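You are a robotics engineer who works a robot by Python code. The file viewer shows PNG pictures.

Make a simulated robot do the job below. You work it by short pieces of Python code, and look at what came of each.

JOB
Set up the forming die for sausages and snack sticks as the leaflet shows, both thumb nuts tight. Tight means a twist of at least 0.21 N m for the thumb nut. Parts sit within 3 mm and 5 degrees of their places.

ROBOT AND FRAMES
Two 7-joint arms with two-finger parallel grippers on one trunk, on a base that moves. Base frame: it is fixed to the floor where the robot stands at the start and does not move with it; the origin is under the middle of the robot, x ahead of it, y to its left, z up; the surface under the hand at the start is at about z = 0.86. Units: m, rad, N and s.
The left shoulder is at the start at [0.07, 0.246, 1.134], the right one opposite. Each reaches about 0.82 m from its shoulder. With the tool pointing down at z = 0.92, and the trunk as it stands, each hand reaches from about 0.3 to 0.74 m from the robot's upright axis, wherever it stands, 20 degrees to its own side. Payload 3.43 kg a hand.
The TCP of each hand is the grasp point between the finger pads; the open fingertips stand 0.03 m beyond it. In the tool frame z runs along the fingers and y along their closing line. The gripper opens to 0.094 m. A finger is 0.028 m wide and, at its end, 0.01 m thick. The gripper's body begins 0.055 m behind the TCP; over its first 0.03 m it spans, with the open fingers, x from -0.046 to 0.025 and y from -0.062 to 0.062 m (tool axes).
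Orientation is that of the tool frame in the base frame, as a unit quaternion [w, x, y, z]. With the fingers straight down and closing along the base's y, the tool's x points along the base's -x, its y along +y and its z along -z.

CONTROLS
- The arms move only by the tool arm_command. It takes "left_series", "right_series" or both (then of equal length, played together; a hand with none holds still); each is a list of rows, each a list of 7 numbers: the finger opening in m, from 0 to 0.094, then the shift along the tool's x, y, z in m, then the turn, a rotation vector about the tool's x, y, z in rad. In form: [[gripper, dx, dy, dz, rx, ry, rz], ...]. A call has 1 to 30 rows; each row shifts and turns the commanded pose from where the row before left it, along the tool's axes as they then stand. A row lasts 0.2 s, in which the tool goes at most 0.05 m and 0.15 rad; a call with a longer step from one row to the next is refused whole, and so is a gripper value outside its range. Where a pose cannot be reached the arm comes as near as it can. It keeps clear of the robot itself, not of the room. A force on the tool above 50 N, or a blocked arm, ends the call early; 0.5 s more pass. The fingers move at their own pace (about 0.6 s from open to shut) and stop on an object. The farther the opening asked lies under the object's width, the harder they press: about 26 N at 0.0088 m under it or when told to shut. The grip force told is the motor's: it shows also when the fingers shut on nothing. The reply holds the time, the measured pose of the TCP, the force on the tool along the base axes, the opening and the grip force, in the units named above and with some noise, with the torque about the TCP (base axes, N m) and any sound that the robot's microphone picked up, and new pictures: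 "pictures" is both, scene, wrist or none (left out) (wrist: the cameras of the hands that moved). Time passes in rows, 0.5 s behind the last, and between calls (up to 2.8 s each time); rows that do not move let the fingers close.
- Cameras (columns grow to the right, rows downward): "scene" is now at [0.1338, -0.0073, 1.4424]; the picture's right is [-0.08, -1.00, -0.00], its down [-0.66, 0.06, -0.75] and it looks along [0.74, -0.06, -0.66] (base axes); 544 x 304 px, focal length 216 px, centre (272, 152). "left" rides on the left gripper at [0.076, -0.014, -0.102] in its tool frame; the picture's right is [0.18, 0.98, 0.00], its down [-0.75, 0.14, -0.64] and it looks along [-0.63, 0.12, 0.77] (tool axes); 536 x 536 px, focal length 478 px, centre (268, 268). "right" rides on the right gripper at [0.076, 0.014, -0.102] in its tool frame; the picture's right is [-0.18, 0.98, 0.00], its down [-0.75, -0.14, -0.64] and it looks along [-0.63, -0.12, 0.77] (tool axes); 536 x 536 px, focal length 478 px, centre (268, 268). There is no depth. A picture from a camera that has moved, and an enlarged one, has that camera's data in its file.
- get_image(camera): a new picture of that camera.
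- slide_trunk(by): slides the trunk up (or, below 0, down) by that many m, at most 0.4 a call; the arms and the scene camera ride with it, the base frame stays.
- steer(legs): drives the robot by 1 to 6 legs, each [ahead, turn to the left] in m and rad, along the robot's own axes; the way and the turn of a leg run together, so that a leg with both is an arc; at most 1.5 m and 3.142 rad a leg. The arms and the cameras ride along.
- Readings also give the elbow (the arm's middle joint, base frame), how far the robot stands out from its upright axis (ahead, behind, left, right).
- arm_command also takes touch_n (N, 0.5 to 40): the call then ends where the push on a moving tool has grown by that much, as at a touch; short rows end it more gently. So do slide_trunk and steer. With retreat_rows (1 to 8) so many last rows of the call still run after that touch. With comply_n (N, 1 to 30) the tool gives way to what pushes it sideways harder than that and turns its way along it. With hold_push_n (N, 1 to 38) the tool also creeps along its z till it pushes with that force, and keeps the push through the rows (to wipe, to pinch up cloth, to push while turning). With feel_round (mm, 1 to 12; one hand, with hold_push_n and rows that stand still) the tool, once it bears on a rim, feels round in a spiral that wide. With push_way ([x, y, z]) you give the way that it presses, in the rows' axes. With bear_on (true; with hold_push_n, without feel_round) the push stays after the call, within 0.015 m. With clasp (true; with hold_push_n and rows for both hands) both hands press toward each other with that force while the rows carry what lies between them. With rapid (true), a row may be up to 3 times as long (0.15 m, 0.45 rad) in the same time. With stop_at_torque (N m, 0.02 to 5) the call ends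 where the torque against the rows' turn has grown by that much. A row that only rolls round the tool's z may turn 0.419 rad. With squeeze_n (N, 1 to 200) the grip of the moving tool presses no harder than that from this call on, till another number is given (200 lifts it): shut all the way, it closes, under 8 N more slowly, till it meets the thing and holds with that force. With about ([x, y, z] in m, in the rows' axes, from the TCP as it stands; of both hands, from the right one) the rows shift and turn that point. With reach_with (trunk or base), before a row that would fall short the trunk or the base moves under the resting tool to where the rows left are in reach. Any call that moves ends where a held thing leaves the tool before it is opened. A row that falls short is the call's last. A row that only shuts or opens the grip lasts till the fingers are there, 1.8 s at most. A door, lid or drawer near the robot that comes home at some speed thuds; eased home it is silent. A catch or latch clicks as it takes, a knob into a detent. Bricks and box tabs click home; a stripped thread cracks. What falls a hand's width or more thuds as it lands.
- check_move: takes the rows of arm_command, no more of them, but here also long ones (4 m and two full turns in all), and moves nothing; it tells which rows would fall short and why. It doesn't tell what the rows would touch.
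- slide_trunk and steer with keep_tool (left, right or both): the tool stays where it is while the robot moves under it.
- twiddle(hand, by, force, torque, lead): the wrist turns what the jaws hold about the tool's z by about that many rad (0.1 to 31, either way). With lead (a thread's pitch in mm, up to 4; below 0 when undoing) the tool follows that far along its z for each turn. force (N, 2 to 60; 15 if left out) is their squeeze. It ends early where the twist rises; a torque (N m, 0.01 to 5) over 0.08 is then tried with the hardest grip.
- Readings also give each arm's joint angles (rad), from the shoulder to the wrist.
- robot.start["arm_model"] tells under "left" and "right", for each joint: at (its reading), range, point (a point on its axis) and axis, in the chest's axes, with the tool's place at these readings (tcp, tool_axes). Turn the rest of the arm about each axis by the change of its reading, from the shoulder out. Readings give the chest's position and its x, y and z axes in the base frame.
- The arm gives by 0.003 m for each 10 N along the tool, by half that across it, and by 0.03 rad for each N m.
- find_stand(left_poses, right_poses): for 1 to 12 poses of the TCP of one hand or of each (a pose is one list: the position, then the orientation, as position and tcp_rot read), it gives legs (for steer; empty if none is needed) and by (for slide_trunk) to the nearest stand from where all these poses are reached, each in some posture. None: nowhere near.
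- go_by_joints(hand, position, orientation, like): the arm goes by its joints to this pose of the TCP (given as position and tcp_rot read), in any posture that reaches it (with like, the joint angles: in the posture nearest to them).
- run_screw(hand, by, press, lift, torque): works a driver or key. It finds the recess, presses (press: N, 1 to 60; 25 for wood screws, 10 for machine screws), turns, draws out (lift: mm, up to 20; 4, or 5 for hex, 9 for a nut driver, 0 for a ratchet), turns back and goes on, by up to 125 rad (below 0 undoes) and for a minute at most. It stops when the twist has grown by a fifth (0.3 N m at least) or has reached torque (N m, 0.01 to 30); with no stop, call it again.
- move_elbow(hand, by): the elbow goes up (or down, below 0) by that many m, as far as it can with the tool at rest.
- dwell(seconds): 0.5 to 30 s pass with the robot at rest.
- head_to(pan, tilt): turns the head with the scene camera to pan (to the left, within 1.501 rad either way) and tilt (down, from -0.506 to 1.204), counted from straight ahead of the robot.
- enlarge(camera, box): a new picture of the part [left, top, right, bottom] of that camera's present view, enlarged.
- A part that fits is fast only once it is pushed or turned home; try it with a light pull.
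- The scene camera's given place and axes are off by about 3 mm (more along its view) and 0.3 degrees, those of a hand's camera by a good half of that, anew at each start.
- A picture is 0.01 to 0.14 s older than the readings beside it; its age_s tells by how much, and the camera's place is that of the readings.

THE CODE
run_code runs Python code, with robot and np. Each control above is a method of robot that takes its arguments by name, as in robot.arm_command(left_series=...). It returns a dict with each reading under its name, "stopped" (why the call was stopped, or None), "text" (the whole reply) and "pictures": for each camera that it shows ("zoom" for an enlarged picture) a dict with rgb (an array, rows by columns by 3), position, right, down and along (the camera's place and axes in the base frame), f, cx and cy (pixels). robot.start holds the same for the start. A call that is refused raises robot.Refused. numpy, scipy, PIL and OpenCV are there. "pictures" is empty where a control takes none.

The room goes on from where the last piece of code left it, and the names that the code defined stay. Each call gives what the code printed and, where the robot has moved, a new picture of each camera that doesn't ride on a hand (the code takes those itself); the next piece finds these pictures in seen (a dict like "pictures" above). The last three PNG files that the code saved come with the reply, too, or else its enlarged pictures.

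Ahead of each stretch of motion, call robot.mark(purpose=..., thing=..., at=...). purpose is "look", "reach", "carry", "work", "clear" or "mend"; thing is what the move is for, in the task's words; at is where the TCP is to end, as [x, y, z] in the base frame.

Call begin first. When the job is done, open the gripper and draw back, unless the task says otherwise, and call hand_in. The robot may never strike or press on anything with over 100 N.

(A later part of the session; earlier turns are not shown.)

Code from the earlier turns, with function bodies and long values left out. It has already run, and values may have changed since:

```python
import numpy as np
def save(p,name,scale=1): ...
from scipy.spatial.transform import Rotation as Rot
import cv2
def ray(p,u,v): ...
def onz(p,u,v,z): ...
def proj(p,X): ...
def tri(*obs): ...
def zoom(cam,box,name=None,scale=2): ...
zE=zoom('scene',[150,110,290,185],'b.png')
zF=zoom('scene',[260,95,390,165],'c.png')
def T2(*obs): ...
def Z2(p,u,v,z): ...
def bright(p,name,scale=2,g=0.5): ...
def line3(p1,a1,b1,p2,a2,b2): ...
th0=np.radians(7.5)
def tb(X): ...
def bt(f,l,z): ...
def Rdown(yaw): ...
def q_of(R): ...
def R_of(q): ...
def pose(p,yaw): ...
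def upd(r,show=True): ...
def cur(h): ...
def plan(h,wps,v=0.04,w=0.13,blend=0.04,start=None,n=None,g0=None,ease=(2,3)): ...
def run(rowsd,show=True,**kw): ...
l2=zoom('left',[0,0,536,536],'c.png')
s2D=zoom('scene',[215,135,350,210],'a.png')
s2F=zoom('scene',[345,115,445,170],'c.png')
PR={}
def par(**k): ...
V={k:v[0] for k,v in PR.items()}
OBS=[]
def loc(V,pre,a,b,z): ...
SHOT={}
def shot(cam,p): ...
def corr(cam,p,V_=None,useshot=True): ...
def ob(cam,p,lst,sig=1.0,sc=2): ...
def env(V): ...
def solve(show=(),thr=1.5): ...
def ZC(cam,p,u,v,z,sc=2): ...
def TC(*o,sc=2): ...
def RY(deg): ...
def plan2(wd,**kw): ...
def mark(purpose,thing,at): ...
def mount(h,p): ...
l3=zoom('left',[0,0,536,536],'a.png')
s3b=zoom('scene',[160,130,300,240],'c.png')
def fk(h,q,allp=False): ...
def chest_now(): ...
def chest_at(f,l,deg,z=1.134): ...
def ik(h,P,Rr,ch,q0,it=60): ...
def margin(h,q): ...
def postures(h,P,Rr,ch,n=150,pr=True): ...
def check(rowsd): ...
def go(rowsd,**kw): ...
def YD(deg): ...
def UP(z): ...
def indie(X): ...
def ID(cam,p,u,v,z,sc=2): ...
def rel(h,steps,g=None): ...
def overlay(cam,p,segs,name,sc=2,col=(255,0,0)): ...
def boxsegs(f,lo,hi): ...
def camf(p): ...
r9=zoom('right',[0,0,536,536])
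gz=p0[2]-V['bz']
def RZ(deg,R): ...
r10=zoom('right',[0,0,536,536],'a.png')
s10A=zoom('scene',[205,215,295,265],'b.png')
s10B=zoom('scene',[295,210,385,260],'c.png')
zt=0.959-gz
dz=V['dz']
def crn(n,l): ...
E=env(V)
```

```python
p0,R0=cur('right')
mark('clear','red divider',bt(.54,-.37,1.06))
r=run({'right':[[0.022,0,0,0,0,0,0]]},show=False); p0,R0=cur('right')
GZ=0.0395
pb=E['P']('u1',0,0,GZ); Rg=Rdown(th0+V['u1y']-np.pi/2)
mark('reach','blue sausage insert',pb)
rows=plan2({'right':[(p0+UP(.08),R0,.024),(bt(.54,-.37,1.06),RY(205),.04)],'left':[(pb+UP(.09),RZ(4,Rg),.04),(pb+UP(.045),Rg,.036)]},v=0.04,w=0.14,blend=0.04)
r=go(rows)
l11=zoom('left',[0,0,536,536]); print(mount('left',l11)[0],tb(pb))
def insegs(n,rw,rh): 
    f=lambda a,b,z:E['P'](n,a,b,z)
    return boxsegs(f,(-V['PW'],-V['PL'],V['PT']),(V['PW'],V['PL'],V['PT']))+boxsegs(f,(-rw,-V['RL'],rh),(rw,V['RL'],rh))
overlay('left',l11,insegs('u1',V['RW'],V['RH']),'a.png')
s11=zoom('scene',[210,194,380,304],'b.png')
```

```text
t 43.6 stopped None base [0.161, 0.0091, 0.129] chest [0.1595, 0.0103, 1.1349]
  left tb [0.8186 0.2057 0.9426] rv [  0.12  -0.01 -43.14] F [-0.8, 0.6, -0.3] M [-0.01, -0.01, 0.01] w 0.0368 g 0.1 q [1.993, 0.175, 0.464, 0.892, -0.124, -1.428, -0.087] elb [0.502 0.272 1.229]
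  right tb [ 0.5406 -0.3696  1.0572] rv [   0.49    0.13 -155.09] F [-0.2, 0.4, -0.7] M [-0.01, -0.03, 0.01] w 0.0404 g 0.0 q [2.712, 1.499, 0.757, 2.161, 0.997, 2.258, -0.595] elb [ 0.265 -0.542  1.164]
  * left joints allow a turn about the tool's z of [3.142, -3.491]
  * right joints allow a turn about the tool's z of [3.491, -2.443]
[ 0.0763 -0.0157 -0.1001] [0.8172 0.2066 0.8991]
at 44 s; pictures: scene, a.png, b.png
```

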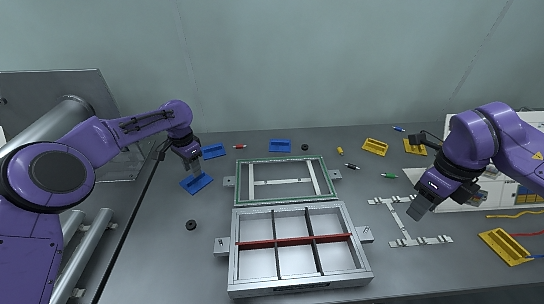

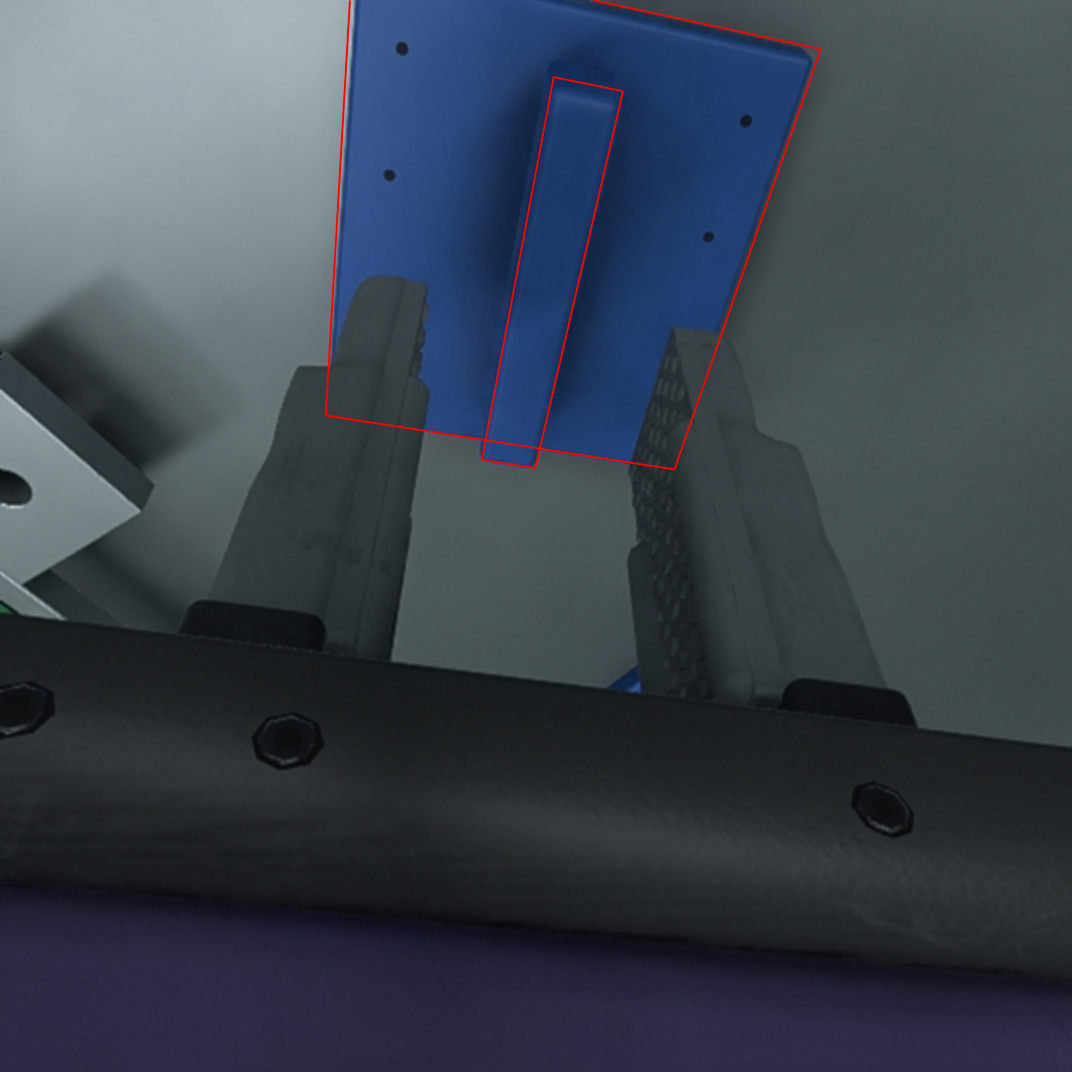

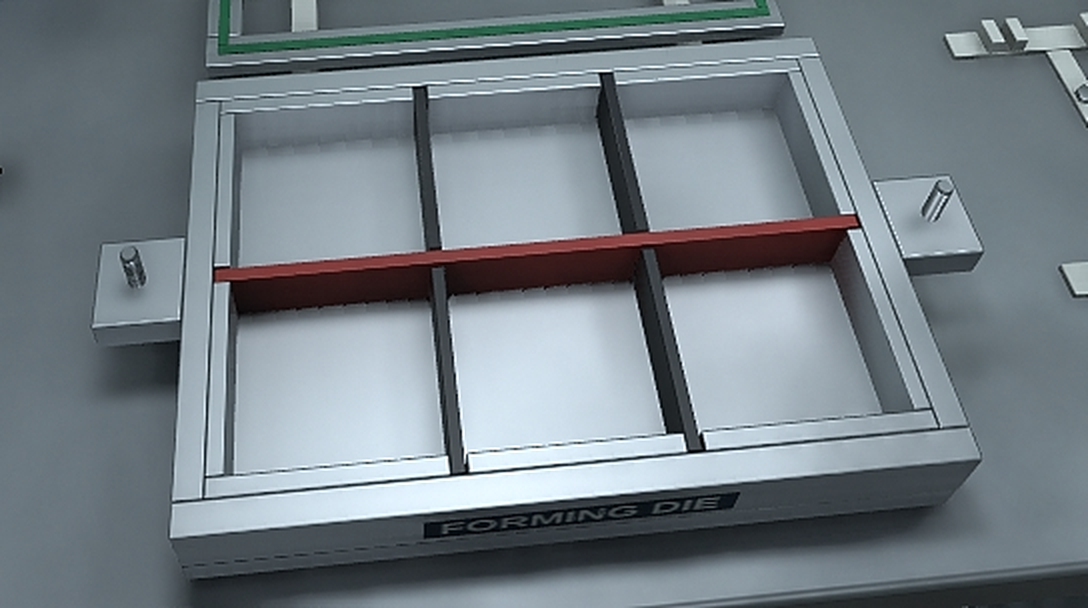

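```python
from scipy.ndimage import map_coordinates, gaussian_filter1d
from scipy.signal import find_peaks
def edges(cam,p,f,axis,rng,span,z,k=2,sm=0.15,useshot=True):
    """f(a,b,z)->3D (m). scan along axis (0:a,1:b) over rng (mm), averaged over span (mm) of the other"""
    q=corr(cam,p,useshot=useshot); s=np.arange(rng[0],rng[1],0.05); t=np.linspace(span[0],span[1],40)
    O=f(0,0,z/1000); A=f(1,0,z/1000)-O; B=f(0,1,z/1000)-O
    if axis==1: A,B=B,A
    X=O+s[:,None,None]/1000*A+t[None,:,None]/1000*B; uv=proj(q,X)-0.5
    im=np.asarray(p['rgb']).astype(float); H,W=im.shape[:2]
    ok=((uv[...,0]>=0)&(uv[...,0]<=W-1)&(uv[...,1]>=0)&(uv[...,1]<=H-1)).all(0)
    if ok.sum()<3: return 'out'
    pr=np.stack([map_coordinates(im[...,c],[uv[:,ok,1],uv[:,ok,0]],order=1).mean(1) for c in range(3)],1)
    g=np.linalg.norm(gaussian_filter1d(pr,sm/0.05,axis=0,order=1),axis=1)/0.05
    pk,_=find_peaks(g,distance=10); pk=sorted(sorted(pk,key=lambda i:-g[i])[:k])
    return [(round(float(s[i]),1),int(g[i])) for i in pk]
D=E['D']
for nm,ax,rg,sp in [('red L',0,(-6,7),(70,130)),('red M',0,(-6,7),(-35,35)),('red R',0,(-6,7),(-130,-70)),('bL back',1,(43,54),(20,75)),('bL front',1,(43,54),(-75,-25)),('bR back',1,(-55,-44),(20,75)),('bR front',1,(-55,-44),(-75,-25))]:
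    print(nm,edges('scene',s11,D,ax,rg,sp,-2,k=3,sm=.25))
for nm,ax,rg,sp in [('wall L',1,(142,147),(20,75)),('wall R',1,(-147,-141),(20,75)),('wall B',0,(81,87),(-35,35)),('wall F',0,(-87,-81),(-35,35))]:
    print(nm,edges('scene',s11,D,ax,rg,sp,0,k=2,sm=.25))
f=lambda a,b,z:E['P']('u1',a,b,z)
print('ins',edges('left',l11,f,0,(35,44),(0,30),6.5),edges('left',l11,f,0,(-44,-35),(0,30),6.5),edges('left',l11,f,1,(-50,-40),(-25,-12),6.5),edges('left',l11,f,1,(40,50),(-35,-15),6.5))
r=go({'left':plan('left',[(pb+UP(.001),Rg,0.028)],v=0.022)+[[0,0,0,0,0,0,0]]})
l12=zoom('left',[0,0,536,536]); print(mount('left',l12)[0],tb(pb))
overlay('left',l12,insegs('u1',V['RW'],V['RH']),'a.png')
```

```text
red L [(-2.2, 103), (3.5, 157), (4.9, 21)]
red M [(-1.9, 112), (3.8, 168), (5.1, 22)]
red R [(-1.6, 103), (4.1, 142), (5.4, 20)]
bL back [(46.3, 140), (52.3, 28), (53.6, 83)]
bL front [(46.1, 267), (51.4, 64), (53.6, 156)]
bR back [(-53.8, 15), (-52.3, 149), (-46.6, 41)]
bR front [(-53.3, 25), (-52.0, 239), (-46.7, 64)]
wall L [(142.8, 15), (144.2, 119)]
wall R [(-145.5, 18), (-144.0, 131)]
wall B [(84.0, 156), (85.4, 97)]
wall F [(-84.5, 201), (-83.6, 170)]
ins [(38.9, 40), (42.4, 6)] [(-38.9, 220), (-38.1, 63)] [(-47.6, 1), (-44.8, 22)] out
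t 45.5 stopped None base [0.161, 0.0091, 0.129] chest [0.1594, 0.0103, 1.1349]
  left tb [0.8161 0.206  0.901 ] rv [  0.13   0.23 -43.61] F [0.3, -0.3, 0.4] M [0.01, -0.03, -0.01] w 0.0002 g 21.3 q [1.916, 0.187, 0.487, 0.894, -0.197, -1.353, -0.106] elb [0.508 0.275 1.21 ]
  right tb [ 0.5405 -0.3696  1.0572] rv [   0.48   -0.03 -155.09] F [0.2, 0.2, -0.3] M [0.0, -0.03, 0.0] w 0.0404 g 0.1 q [2.712, 1.499, 0.757, 2.161, 0.997, 2.258, -0.595] elb [ 0.265 -0.542  1.164]
  * left joints allow a turn about the tool's z of [3.142, -3.491]
[ 0.0766 -0.0156 -0.101 ] [0.8172 0.2066 0.8991]
at 46 s; pictures: scene, a.png
```

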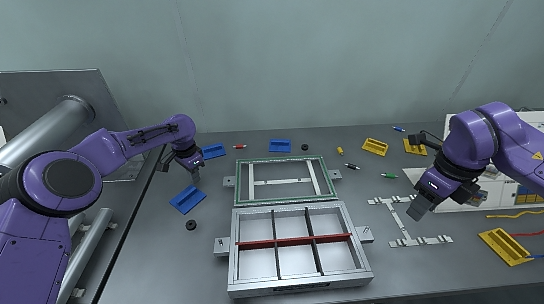

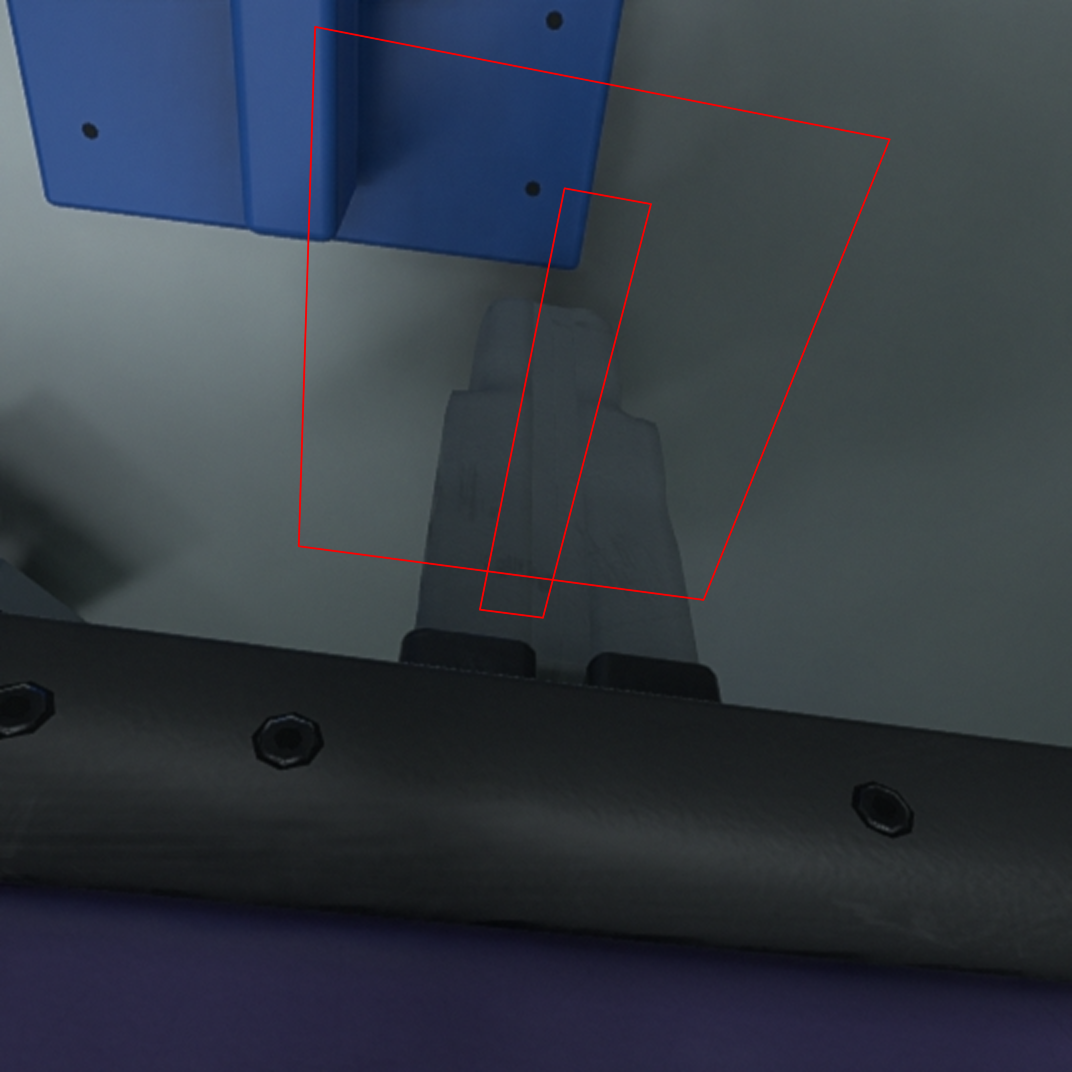

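```python
print(r['text'])
s12=zoom('scene',[140,160,250,222],'a.png')
l12z=zoom('left',[180,120,380,320],'b.png')
```

```text
clock: 45.5
left_position: [0.7822, 0.3108, 0.901]
left_tcp_rot: [-0.002, 0.31, 0.951, 0.001]
left_force: [0.3, -0.3, 0.4]
left_moment: [0.01, -0.03, -0.01]
left_width: 0.0002
left_grip_force: 21.3
left_joint angles: [1.916, 0.187, 0.487, 0.894, -0.197, -1.353, -0.106]
left_elbow: [0.468, 0.3391, 1.2097]
right_position: [0.5841, -0.2959, 1.0572]
right_tcp_rot: [0.0, 0.96, 0.279, 0.003]
right_force: [0.2, 0.2, -0.3]
right_moment: [0.0, -0.03, 0.0]
right_width: 0.0404
right_grip_force: 0.1
right_joint angles: [2.712, 1.499, 0.757, 2.161, 0.997, 2.258, -0.595]
right_elbow: [0.3332, -0.5029, 1.1636]
left joints allow a turn about the tool's z of: [3.142, -3.491]
trunk travel left (down, up): [-0.715, 0.125]
robot x, y, heading: [0.161, 0.0091, 0.129]
stands out: [0.716, 0.272, 0.357, 0.602]
chest position: [0.1594, 0.0103, 1.1349]
chest axes: [[0.9917, 0.1285, -0.0002], [-0.1285, 0.9917, 0.0001], [0.0002, -0.0001, 1.0]]
head pan, tilt: [-0.084, 0.726]
at 46 s; pictures: a.png, b.png
```

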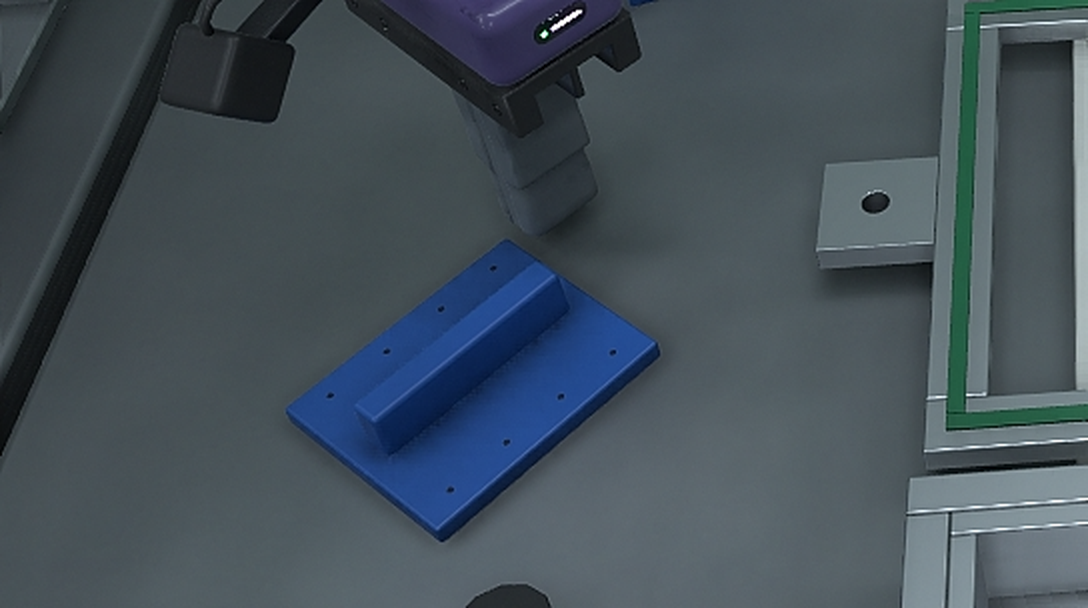

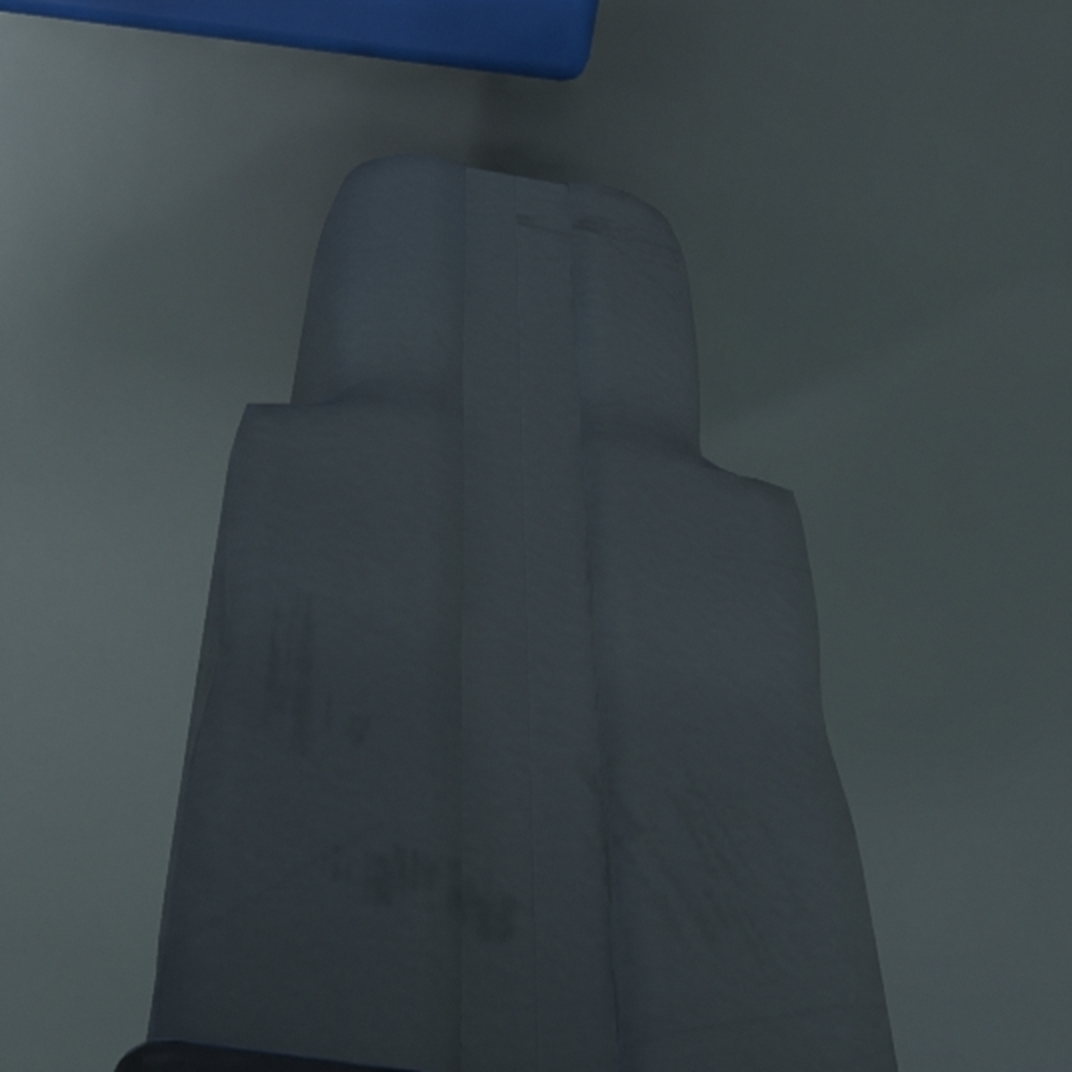

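```python
par(HA=.03,HB=.033,HC=.011,u4f=.74,u4l=.24,u4y=.75)
def hol(n,l): return [(f"P('{n}',{a}*HA,{ {2:'HB',1:'HC',-1:'-HC',-2:'-HB'}[b]},PT)",u,v) for a,b,u,v in l]
ob('left',l3,hol('u1',[(-1,-1,314,16),(-1,1,388,28),(-1,2,460,41),(1,-2,247,206),(1,-1,312,216),(1,1,377,226),(1,2,441,236)]))
ob('left',l11,hol('u1',[(-1,2,402,48),(-1,1,389.5,175),(1,2,746,120.5),(1,1,708.5,237)])+[('F(-EW,EL)',141,511)])
ob('left',l12,hol('u4',[(-1,-2,90,131),(1,-2,533,188.5),(1,-1,554,20)])+crn('u4',[(-1,-1,46,204),(1,-1,579,271)]),1.5)
ob('scene',s12,hol('u4',[(1,2,330,396),(1,1,387,352),(1,-1,441,309),(1,-2,493,268),(-1,2,450,490),(-1,1,507,442),(-1,-1,561,397),(-1,-2,613,353)])+[('F(0,STU)',875,202),('F(-GW,GL)',946,430),('D(OW,OL)',910,477),("P('u4',-PW,PL,0)",442,544)])
sd=solve(show='u1f u1l u1y u4f u4l u4y HA HB HC PW PL PT RW RL RH tz df dl left_t0 left_t1 left_t2'.split(),thr=3)
E=env(V); D=E['D']
# fingertip in tool frame
P_,R_=cur('left'); o,d=ray(corr('left',l12z),515/2,176/2); o=R_.inv().apply(o-P_); d=R_.inv().apply(d)
print('tip at x=.014',o+d*(0.014-o[0])/d[0],'at y=0',o-d*o[1]/d[1])
```

```text
res 36 left F(-EW,EL) [-67.2 -59.3]
rms 3.6314212743763763
df=556.8±0.3, dl=-97.6±0.3, tz=858.8±1.5, left_t0=0.2±0.6, left_t1=0.2±1.0, left_t2=-3.1±1.2, PW=39.4±0.2, PL=44.8±0.1, PT=8.2±0.6, RW=5.6±0.2, RL=36.8±0.2, RH=26.5±0.9, u1f=816.6±0.5, u1l=205.9±0.5, u1y=810.1±2.5, HA=30.8±0.1, HB=33.1±0.1, HC=11.1±0.1, u4f=744.7±0.5, u4l=220.2±0.5, u4y=860.9±2.9
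tip at x=.014 [ 0.014  -0.0007  0.0305] at y=0 [0.0108 0.     0.037 ]
at 46 s; pictures: none, as the robot has not moved
```

```python
OBS[36]=(OBS[36][0],OBS[36][1],[x for x in OBS[36][2] if x[0][0]!='F'],OBS[36][3])
sd=solve(show='u4f u4l u4y PW PL PT RW RL RH tz dz df dl left_t0 left_t1 left_t2'.split(),thr=3)
E=env(V); D=E['D']
p0,R0=cur('left'); GZ=0.0405
pb=E['P']('u4',0,0,GZ); Rg=Rdown(th0+V['u4y']-np.pi/2)
mark('mend','blue sausage insert',pb)
r=go({'left':plan('left',[(p0+UP(.032),R0,.03),(pb+UP(.035),Rg,.03),(pb+UP(.004),Rg,.03)],v=0.025,blend=0.02,g0=0.02)})
l13=zoom('left',[0,0,536,536]); print(mount('left',l13)[0],tb(pb))
overlay('left',l13,insegs('u4',V['RW'],V['RH']),'a.png')
```

```text
rms 0.6030808619059033
df=556.4±0.3, dl=-97.8±0.3, dz=912.0±1.5, tz=859.6±1.5, left_t0=-0.2±0.6, left_t1=-0.3±1.0, left_t2=-2.7±1.2, PW=39.5±0.2, PL=44.9±0.1, PT=6.6±0.6, RW=5.6±0.2, RL=36.9±0.2, RH=24.7±0.9, u4f=744.5±0.5, u4l=219.9±0.5, u4y=863.1±2.9
t 47.5 stopped None base [0.161, 0.0091, 0.129] chest [0.1593, 0.0103, 1.135]
  left tb [0.7442 0.2203 0.9037] rv [ -0.23   0.02 -40.38] F [-0.1, 0.1, -0.6] M [-0.01, 0.0, -0.01] w 0.0298 g 0.0 q [2.178, 0.302, 0.38, 1.393, -0.309, -1.1, -0.031] elb [0.474 0.311 1.271]
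  right tb [ 0.5404 -0.3695  1.0573] rv [   0.48   -0.03 -155.09] F [0.2, -0.3, -0.1] M [-0.01, -0.02, 0.0] w 0.0404 g 0.1 q [2.712, 1.499, 0.757, 2.161, 0.997, 2.258, -0.595] elb [ 0.265 -0.542  1.164]
  * left joints allow a turn about the tool's z of [3.491, -3.665]
[ 0.075  -0.0153 -0.1013] [0.7445 0.2199 0.9001]
at 48 s; pictures: scene, a.png
```

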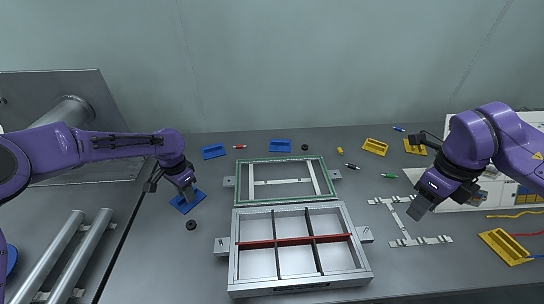

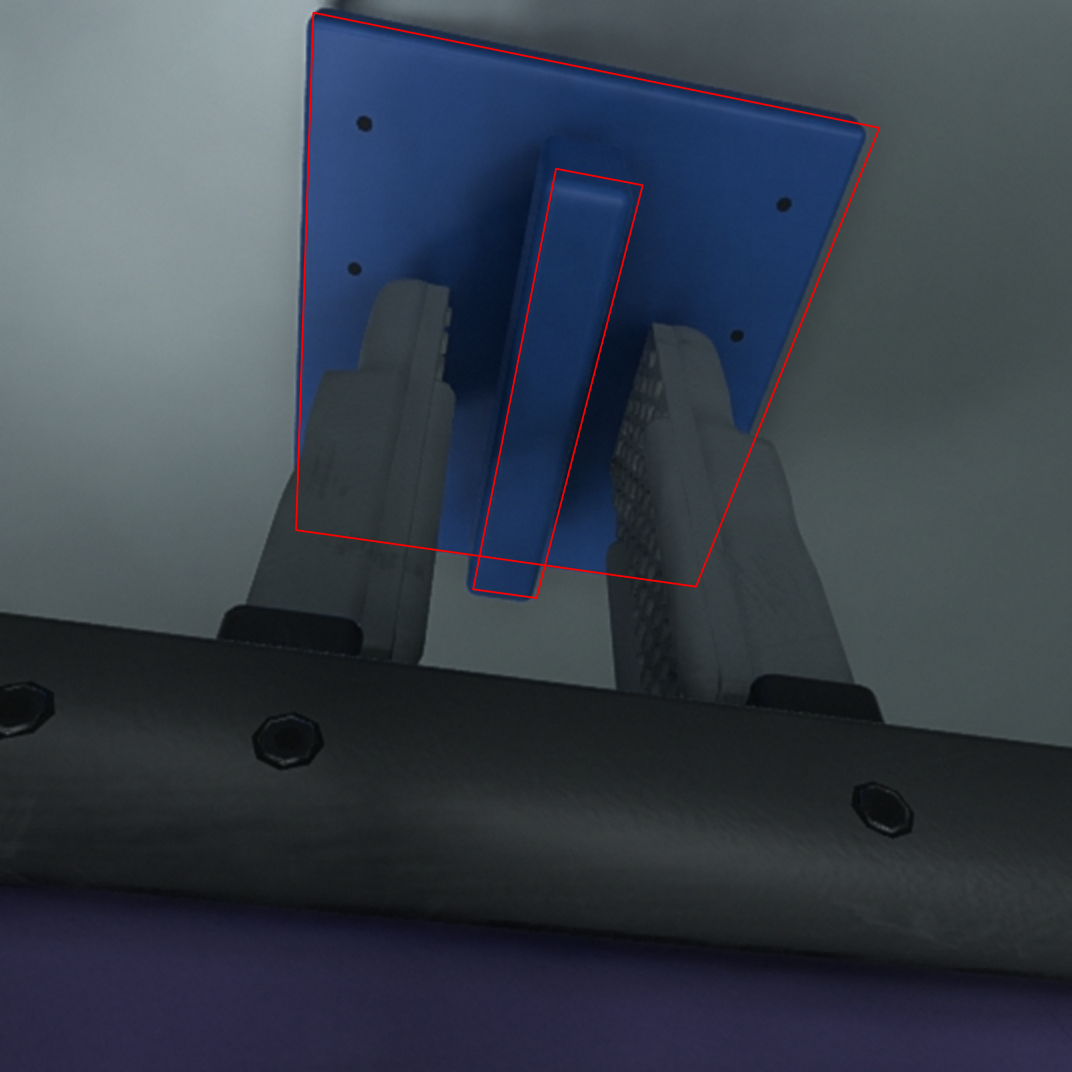

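```python
ob('left',l13,hol('u4',[(-1,2,364.5,123.5),(-1,1,354.5,269),(1,2,784,204.5),(1,1,737,336)])+[("P('u4',-RW,-RL,RH)",466,593),("P('u4',RW,-RL,RH)",533,602)],1.5)
sd=solve(show='u4f u4l u4y PW PL PT RW RL RH tz dz df dl left_t0 left_t1 left_t2'.split(),thr=3)
for k,n in SHOT.items():
    if n+'_t0' in V and k[0]=='left': print(k[0],n,np.array([round(V.get(f'{n}_{a}{i}',0)*1000,1) for a in 'tr' for i in range(3)]))
def camtool(h,p=None):
    if p is None: p=robot.get_image(camera=h)['pictures'][h]
    s=1 if h=='left' else -1; a=np.radians(10.6)*s; t=np.radians(39.95)
    rt=np.array([np.sin(a),np.cos(a),0]); rad=np.array([np.cos(a),-np.sin(a),0])
    al=-rad*np.sin(t)+np.array([0,0,np.cos(t)]); dn=np.cross(al,rt)
    Rt=np.stack([p['right'],p['down'],p['along']],1)@np.stack([rt,dn,al],1).T
    Rr=Rot.from_matrix(Rt)
    return np.array(p['position'])-Rr.apply(rad*0.0775+[0,0,-0.102]),Rr
Pc,Rc=camtool('left',l13); print(tb(Pc),tb(cur('left')[0]),np.degrees((Rc*cur('left')[1].inv()).as_rotvec()))
def intool(h,p,u,v,ax,val,sc=2):
    Pc,Rc=camtool(h,p); o,d=ray(corr(h,p,useshot=False),u/sc,v/sc); o=Rc.inv().apply(o-Pc); d=Rc.inv().apply(d)
    return ((o+d*(val-o[ax])/d[ax])*1000).round(1)
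print('tips',intool('left',l13,448,288,0,.014),intool('left',l13,653,324,0,.014),intool('left',l12z,515,176,0,.014))
print('right tips',intool('right',r9,411,319,0,.014),intool('right',r9,608,283,0,.014))
E=env(V); D=E['D']
print('insert in tool',Rc.inv().apply(E['P']('u4',0,0,V['PT'])-Pc)*1000)
z=Rc.inv().apply(E['P']('u4',0,0,V['PT'])-Pc)[2]
print([intool('left',l13,u,v,2,z) for u,v in [(364.5,123.5),(354.5,269),(784,204.5),(737,336)]])
```

```text
rms 0.5995869381355463
df=556.4±0.3, dl=-97.8±0.3, dz=912.2±1.5, tz=859.8±1.5, left_t0=-0.1±0.6, left_t1=-0.4±1.0, left_t2=-2.8±1.2, PW=39.5±0.2, PL=44.8±0.1, PT=6.6±0.6, RW=5.7±0.2, RL=36.9±0.2, RH=24.7±0.7, u4f=744.4±0.5, u4l=219.5±0.5, u4y=863.7±2.5
left s1 [ 0.3  0.7  0.5 -0.8  0.8  0.4]
left s5 [-0.6  0.   0.3  0.1 -1.   0. ]
left s17 [-0.2 -0.3 -0.1  0.4 -0.2  0.1]
left s19 [-0.3  0.  -0.4  0.1 -0.1 -0.3]
left s21 [ 0.2 -0.1 -0.4  0.1  0.  -0. ]
left s23 [ 0.6 -0.4 -0.1  0.3  0.4  0.1]
[0.7442 0.2188 0.9029] [0.7442 0.2203 0.9037] [ 0.0423  0.09   -0.0825]
tips [ 14.  -16.   28.8] [14.  15.4 28.4] [14.  -0.2 28.8]
right tips [ 14.  -14.5  30. ] [14.  15.  30.7]
insert in tool [ 0.3109  0.8132 36.4566]
[array([ 32.8, -30.7,  36.5]), array([ 10.8, -30.7,  36.5]), array([32.5, 31.3, 36.5]), array([10.5, 31.2, 36.5])]
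at 48 s; pictures: none, as the robot has not moved
```

```python
r=run({'left':[[0.022,0,0.0004,0.0045,0,0,0],[0,0,0,0,0,0,0]]},squeeze_n=7)
l14=zoom('left',[0,0,536,536],'a.png'); print(tb(camtool('left',l14)[0]))
```

```text
t 49.2 stopped None base [0.161, 0.0091, 0.129] chest [0.1593, 0.0103, 1.135]
  left tb [0.7445 0.2203 0.8984] rv [ -0.23   0.02 -40.38] F [-1.1, -0.9, -0.1] M [0.05, -0.02, 0.01] w 0.0119 g 9.7 q [2.169, 0.3, 0.379, 1.389, -0.312, -1.091, -0.037] elb [0.478 0.311 1.268]
  right tb [ 0.5404 -0.3696  1.0573] rv [   0.48   -0.03 -155.09] F [-0.1, -0.2, -0.5] M [-0.03, 0.01, -0.01] w 0.0404 g 0.1 q [2.712, 1.499, 0.757, 2.161, 0.997, 2.258, -0.595] elb [ 0.265 -0.542  1.164]
  * left joints allow a turn about the tool's z of [3.491, -3.665]
[0.7444 0.2196 0.8989]
at 49 s; pictures: scene, a.png
```

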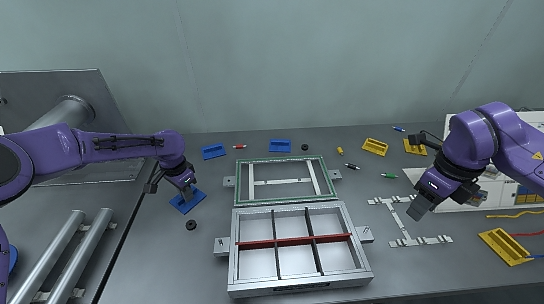

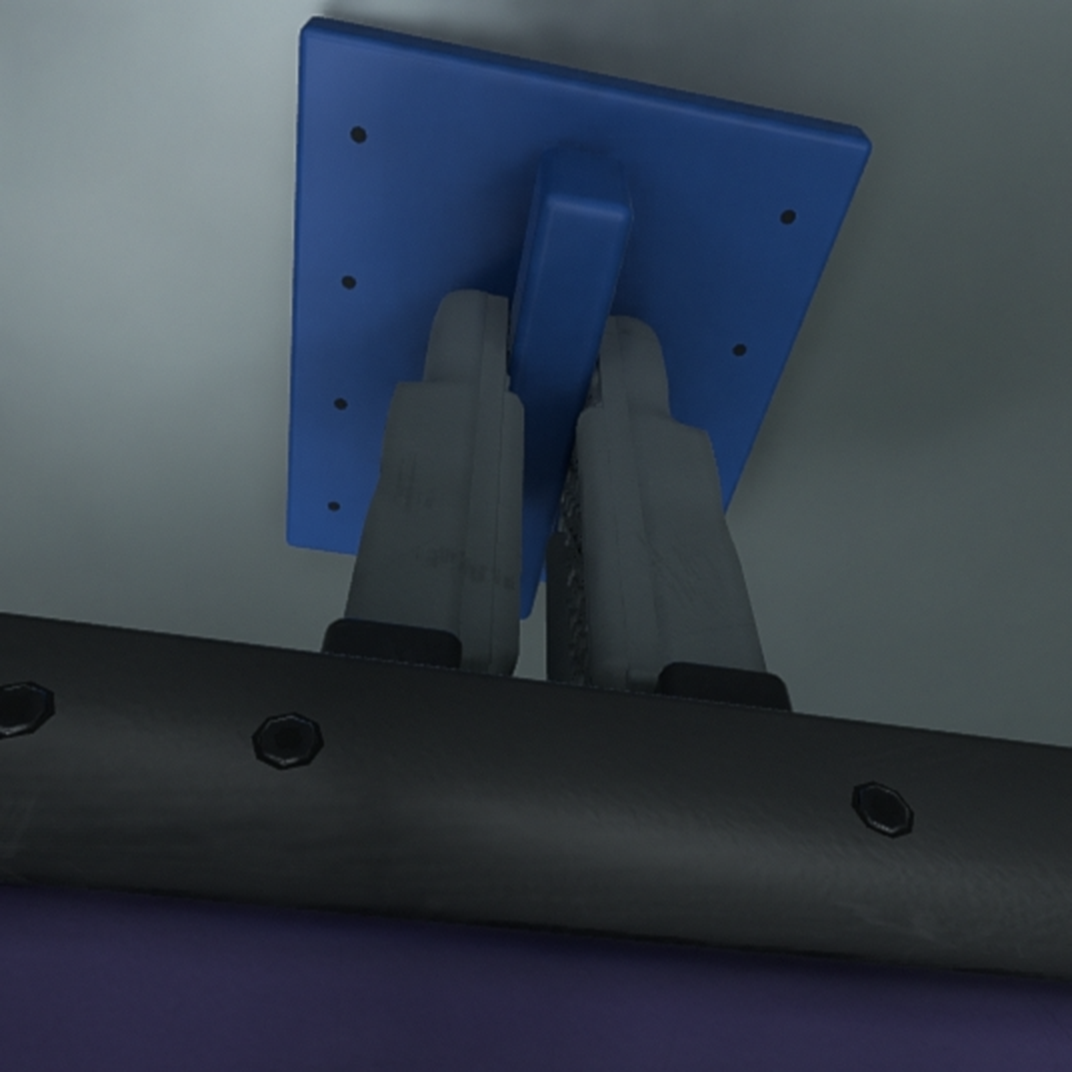

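```python
p0,R0=camtool('left',l14); gz=p0[2]-V['tz']
tgt=D(.0438,.0981,0.005+gz); Rt=YD(-90)
mark('carry','blue sausage insert',D(.0438,.0981,gz-V['FD']))
w=[(p0+UP(.04),R0,0),(p0+bt(-.03,-.04,.105),RZ(-10,R0),0),(tgt+UP(.04),RZ(2,Rt),0),(tgt,Rt,0)]
r=go({'left':plan('left',w,v=0.035,w=0.13,blend=0.03,start=(p0,R0))})
l15=zoom('left',[0,0,536,536]); Pc,Rc=camtool('left',l15)
print('tcp',indie(Pc),indie(tgt),np.degrees(tb((Rc*Rt.inv()).as_rotvec())))
def pocket(a0,a1,b0,b1): return boxsegs(D,(a0/1e3,b0/1e3,-.001),(a1/1e3,b1/1e3,-.001))
overlay('left',l15,pocket(3.5,84.1,52,144.2),'a.png')
s15=zoom('scene',[210,194,310,250],'b.png')
```

```text
t 52.3 stopped None base [0.161, 0.0091, 0.129] chest [0.1599, 0.0102, 1.1328]
  left tb [0.6011 0.0026 0.9551] rv [  0.11  -0.26 -89.96] F [0.2, 0.3, -0.9] M [0.01, -0.02, 0.03] w 0.0119 g 9.8 q [2.381, 0.079, 0.77, 1.794, -0.428, -1.073, -0.218] elb [0.447 0.238 1.33 ]
  right tb [ 0.5406 -0.3696  1.0572] rv [   0.48   -0.03 -155.09] F [0.6, 0.3, 0.0] M [-0.02, -0.01, 0.01] w 0.0404 g 0.0 q [2.714, 1.497, 0.757, 2.159, 0.997, 2.26, -0.595] elb [ 0.265 -0.542  1.164]
  * left joints allow a turn about the tool's z of [3.84, -1.745]
tcp [43.3802 99.575  42.2421] [43.8    98.1    44.0389] [-0.1479 -0.2217 -0.0463]
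at 52 s; pictures: scene, a.png, b.png
```

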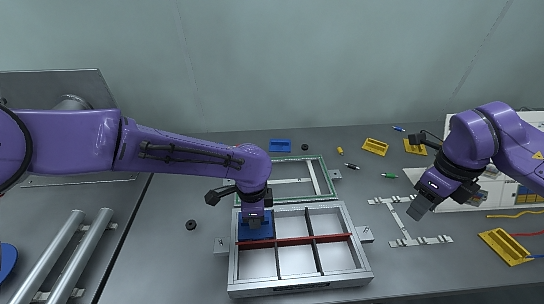

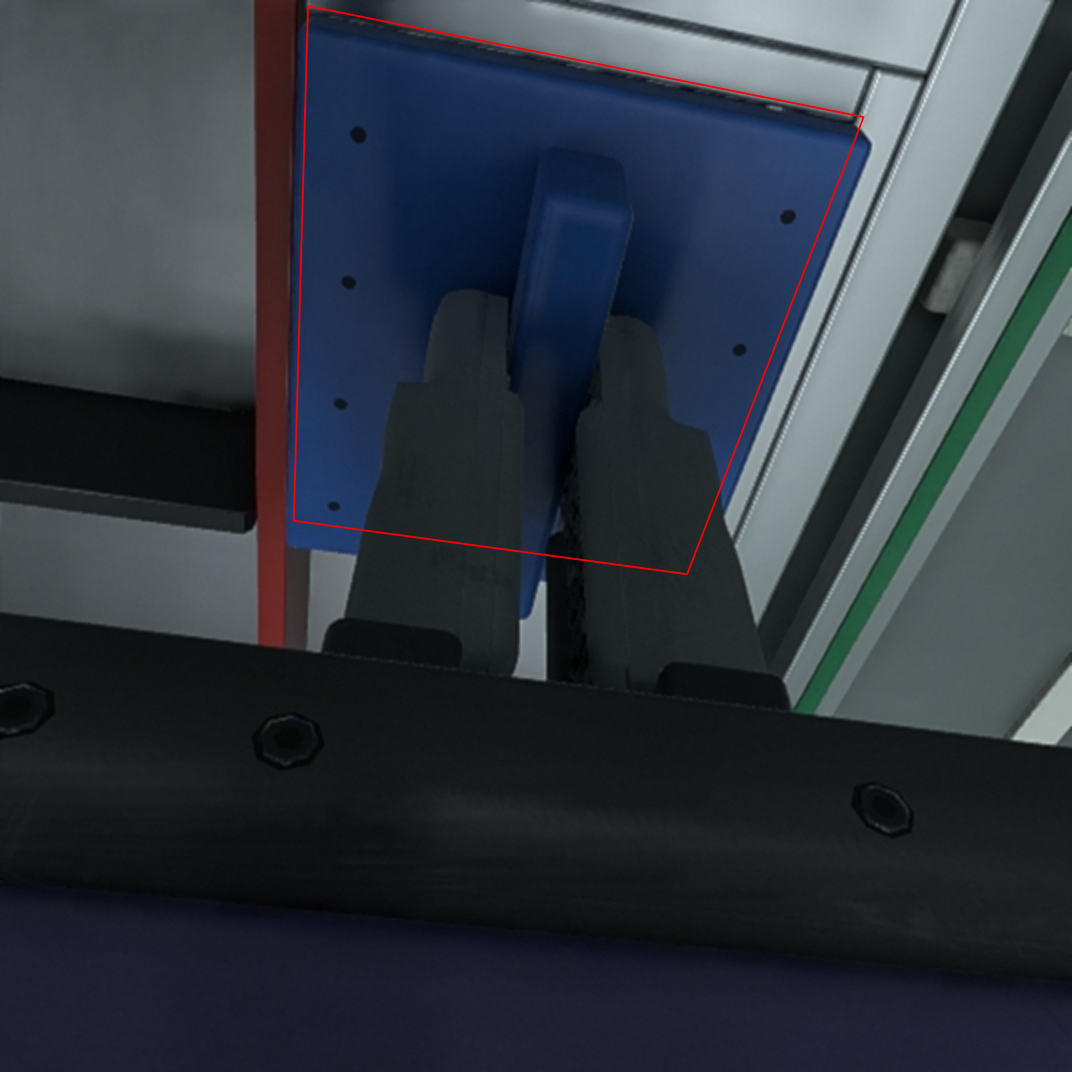

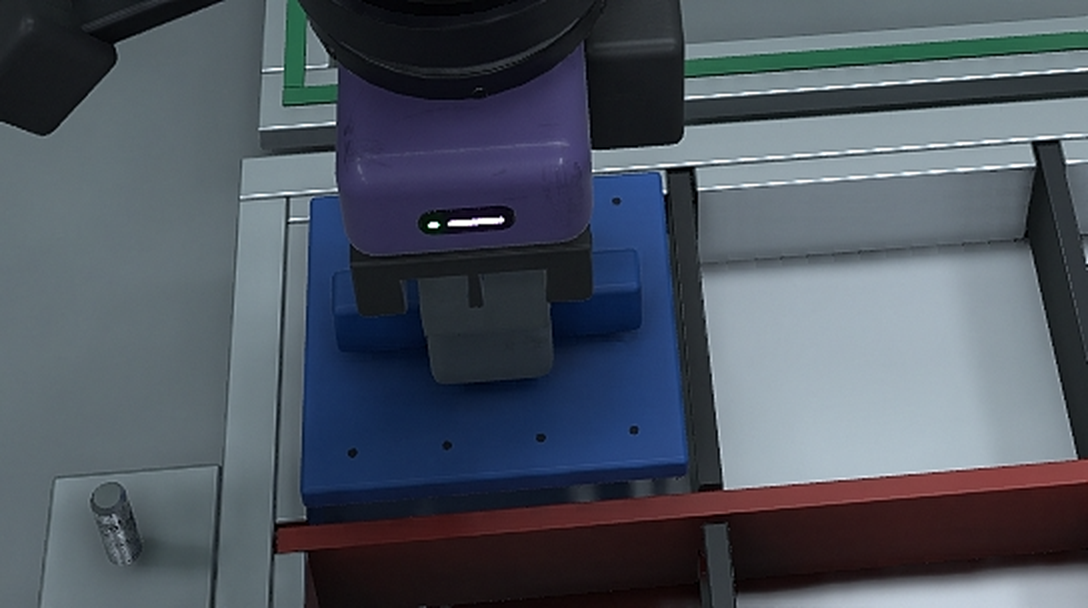

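```python
def blob(p,uv,rad=7):
    im=np.asarray(p['rgb']).astype(np.float32).max(2); g=cv2.GaussianBlur(im,(0,0),1.2); bg=cv2.medianBlur(im.astype('uint8'),15).astype(np.float32)
    d=(bg-g)/(bg+5); u,v=int(uv[0]),int(uv[1]); H,W=im.shape
    if not(rad+5<u<W-rad-5 and rad+5<v<H-rad-5): return None
    w=d[v-rad:v+rad+1,u-rad:u+rad+1]; j,i=np.unravel_index(w.argmax(),w.shape)
    if w.max()<0.18: return None
    u,v=u-rad+i,v-rad+j; w=d[v-5:v+6,u-5:u+6]; m=w.max()
    if max(w[0].max(),w[-1].max(),w[:,0].max(),w[:,-1].max())>0.6*m: return None
    c=np.asarray(p['rgb'])[v-5:v+6,u-5:u+6].reshape(-1,3).astype(float); c=np.median(c,0)
    if (c.max()-c.min())/c.max()<0.45: return None
    w=np.clip(w-0.3*m,0,None); yy,xx=np.mgrid[-5:6,-5:6]
    return np.array([u+.5+(w*xx).sum()/w.sum(),v+.5+(w*yy).sum()/w.sum()])
def HOLES(): return [(a*V['HA'],b) for a in (-1,1) for b in (-V['HB'],-V['HC'],V['HC'],V['HB'])]
def fitins(cam,p,C,yaw,rad=7,holes=None,pr=True):
    """C: predicted centre of plate top (3D), yaw table. returns centre, yaw, scale"""
    q=corr(cam,p); Rz=Rot.from_euler('z',th0+yaw); A=[];B=[]
    for a,b in (holes or HOLES()):
        uv=blob(p,proj(q,C+Rz.apply([a,b,0])),rad)
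        if uv is not None: X=onz(q,uv[0],uv[1],C[2]); A.append(a+1j*b); B.append(X[0]+1j*X[1])
    if len(A)<2: print('  holes',len(A)); return None
    A=np.array(A);B=np.array(B); k=((B-B.mean())*np.conj(A-A.mean())).sum()/(abs(A-A.mean())**2).sum(); c=B.mean()-k/abs(k)*A.mean()
    X=np.array([c.real,c.imag,C[2]]); y=np.angle(k)-th0
    if pr: print(' ',cam,'n',len(A),'tb',tb(X),'die',indie(X).round(1),'yaw %.2f rel die %.2f scale %.4f res %.2f'%(np.degrees(y),np.degrees(y-V['dy']),abs(k),1000*abs(B-B.mean()-k*(A-A.mean())).max()))
    return X,y,abs(k)
C=Pc+Rc.apply([0,0,gz-V['PT']])
fitins('left',l15,C,0); fitins('scene',s15,C,0)
print('hand: red',edges('left',l15,D,0,(-5,2),(75,130),-2),edges('left',l15,D,0,(-5,7),(10,35),-2),'back seam',edges('left',l15,D,0,(89,95),(70,130),0),'outer',edges('left',l15,D,0,(101,108),(70,130),0),'L seam',edges('left',l15,D,1,(149,155),(50,75),0),'L wall',edges('left',l15,D,1,(140,148),(20,70),0,3),'black',edges('left',l15,D,1,(43,55),(-45,-12),-2))
print('scene: red',edges('scene',s15,D,0,(-5,7),(75,130),-2),'back',edges('scene',s15,D,0,(101,108),(-30,30),0),'L seam',edges('scene',s15,D,1,(149,155),(20,75),0),'black',edges('scene',s15,D,1,(43,55),(15,70),-2,3))
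ff_=lambda a,b,z: C+Rot.from_euler('z',th0+V['dy']).apply([a,b,z])
print('plate',edges('left',l15,ff_,0,(36,43),(-10,30),0),edges('left',l15,ff_,0,(-43,-36),(-10,30),0),edges('scene',s15,ff_,1,(41,49),(-30,30),0),edges('scene',s15,ff_,1,(-49,-41),(-30,30),0))
```

```text
left n 6 tb [0.5996 0.001  0.922 ] die [43.5 98.8  9.8] yaw -0.25 rel die -0.36 scale 1.0035 res 0.14
  scene n 5 tb [0.6014 0.0019 0.922 ] die [45.2 99.6  9.8] yaw 0.17 rel die 0.05 scale 1.0040 res 0.16
hand: red [(-3.9, 136), (1.6, 63)] [(-3.8, 101), (6.7, 68)] back seam [(89.8, 263), (90.8, 237)] outer [(102.8, 206), (105.5, 16)] L seam [(150.6, 273), (151.9, 360)] L wall [(141.5, 36), (144.1, 197), (145.0, 30)] black [(45.8, 115), (51.6, 69)]
scene: red [(-2.1, 80), (3.4, 51)] back [(104.3, 266), (106.5, 76)] L seam [(151.1, 172), (152.1, 237)] black [(46.2, 294), (51.9, 56), (53.7, 69)]
plate [(39.2, 320), (42.2, 293)] [(-40.2, 21), (-39.3, 73)] [(44.3, 41), (45.0, 184)] [(-46.9, 60), (-45.1, 77)]
at 52 s; pictures: none, as the robot has not moved
```

```python
r=run({'left':rel('left',[(-1.4,-1.3,-1,0.0025),(0,0,-2),(0,0,-3)]+[(0,0,-5)]*6+[(0,0,-1.5),(0,0,-1),(0,0,-1)])},touch_n=4)
l16=zoom('left',[0,0,536,536],'a.png'); print(indie(camtool('left',l16)[0]),(gz-V['FD'])*1000)
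s16=zoom('scene',[210,194,310,250],'b.png')
```

```text
t 54.9 stopped None base [0.161, 0.0091, 0.129] chest [0.1598, 0.0101, 1.1329]
  left tb [0.5997 0.     0.9168] rv [  0.11  -0.26 -89.96] F [-0.8, 1.3, 1.9] M [0.02, 0.17, -0.04] w 0.0119 g 9.5 q [2.316, 0.028, 0.73, 1.789, -0.492, -0.976, -0.222] elb [0.459 0.223 1.315]
  right tb [ 0.5405 -0.3697  1.0572] rv [   0.48   -0.03 -155.09] F [0.9, 0.7, 0.3] M [0.01, 0.05, -0.02] w 0.0404 g 0.1 q [2.714, 1.497, 0.757, 2.159, 0.997, 2.26, -0.595] elb [ 0.265 -0.542  1.164]
  * left joints allow a turn about the tool's z of [3.491, -1.571]
[41.3462 96.3015  4.0083] 4.716718741976981
at 55 s; pictures: scene, a.png, b.png
```

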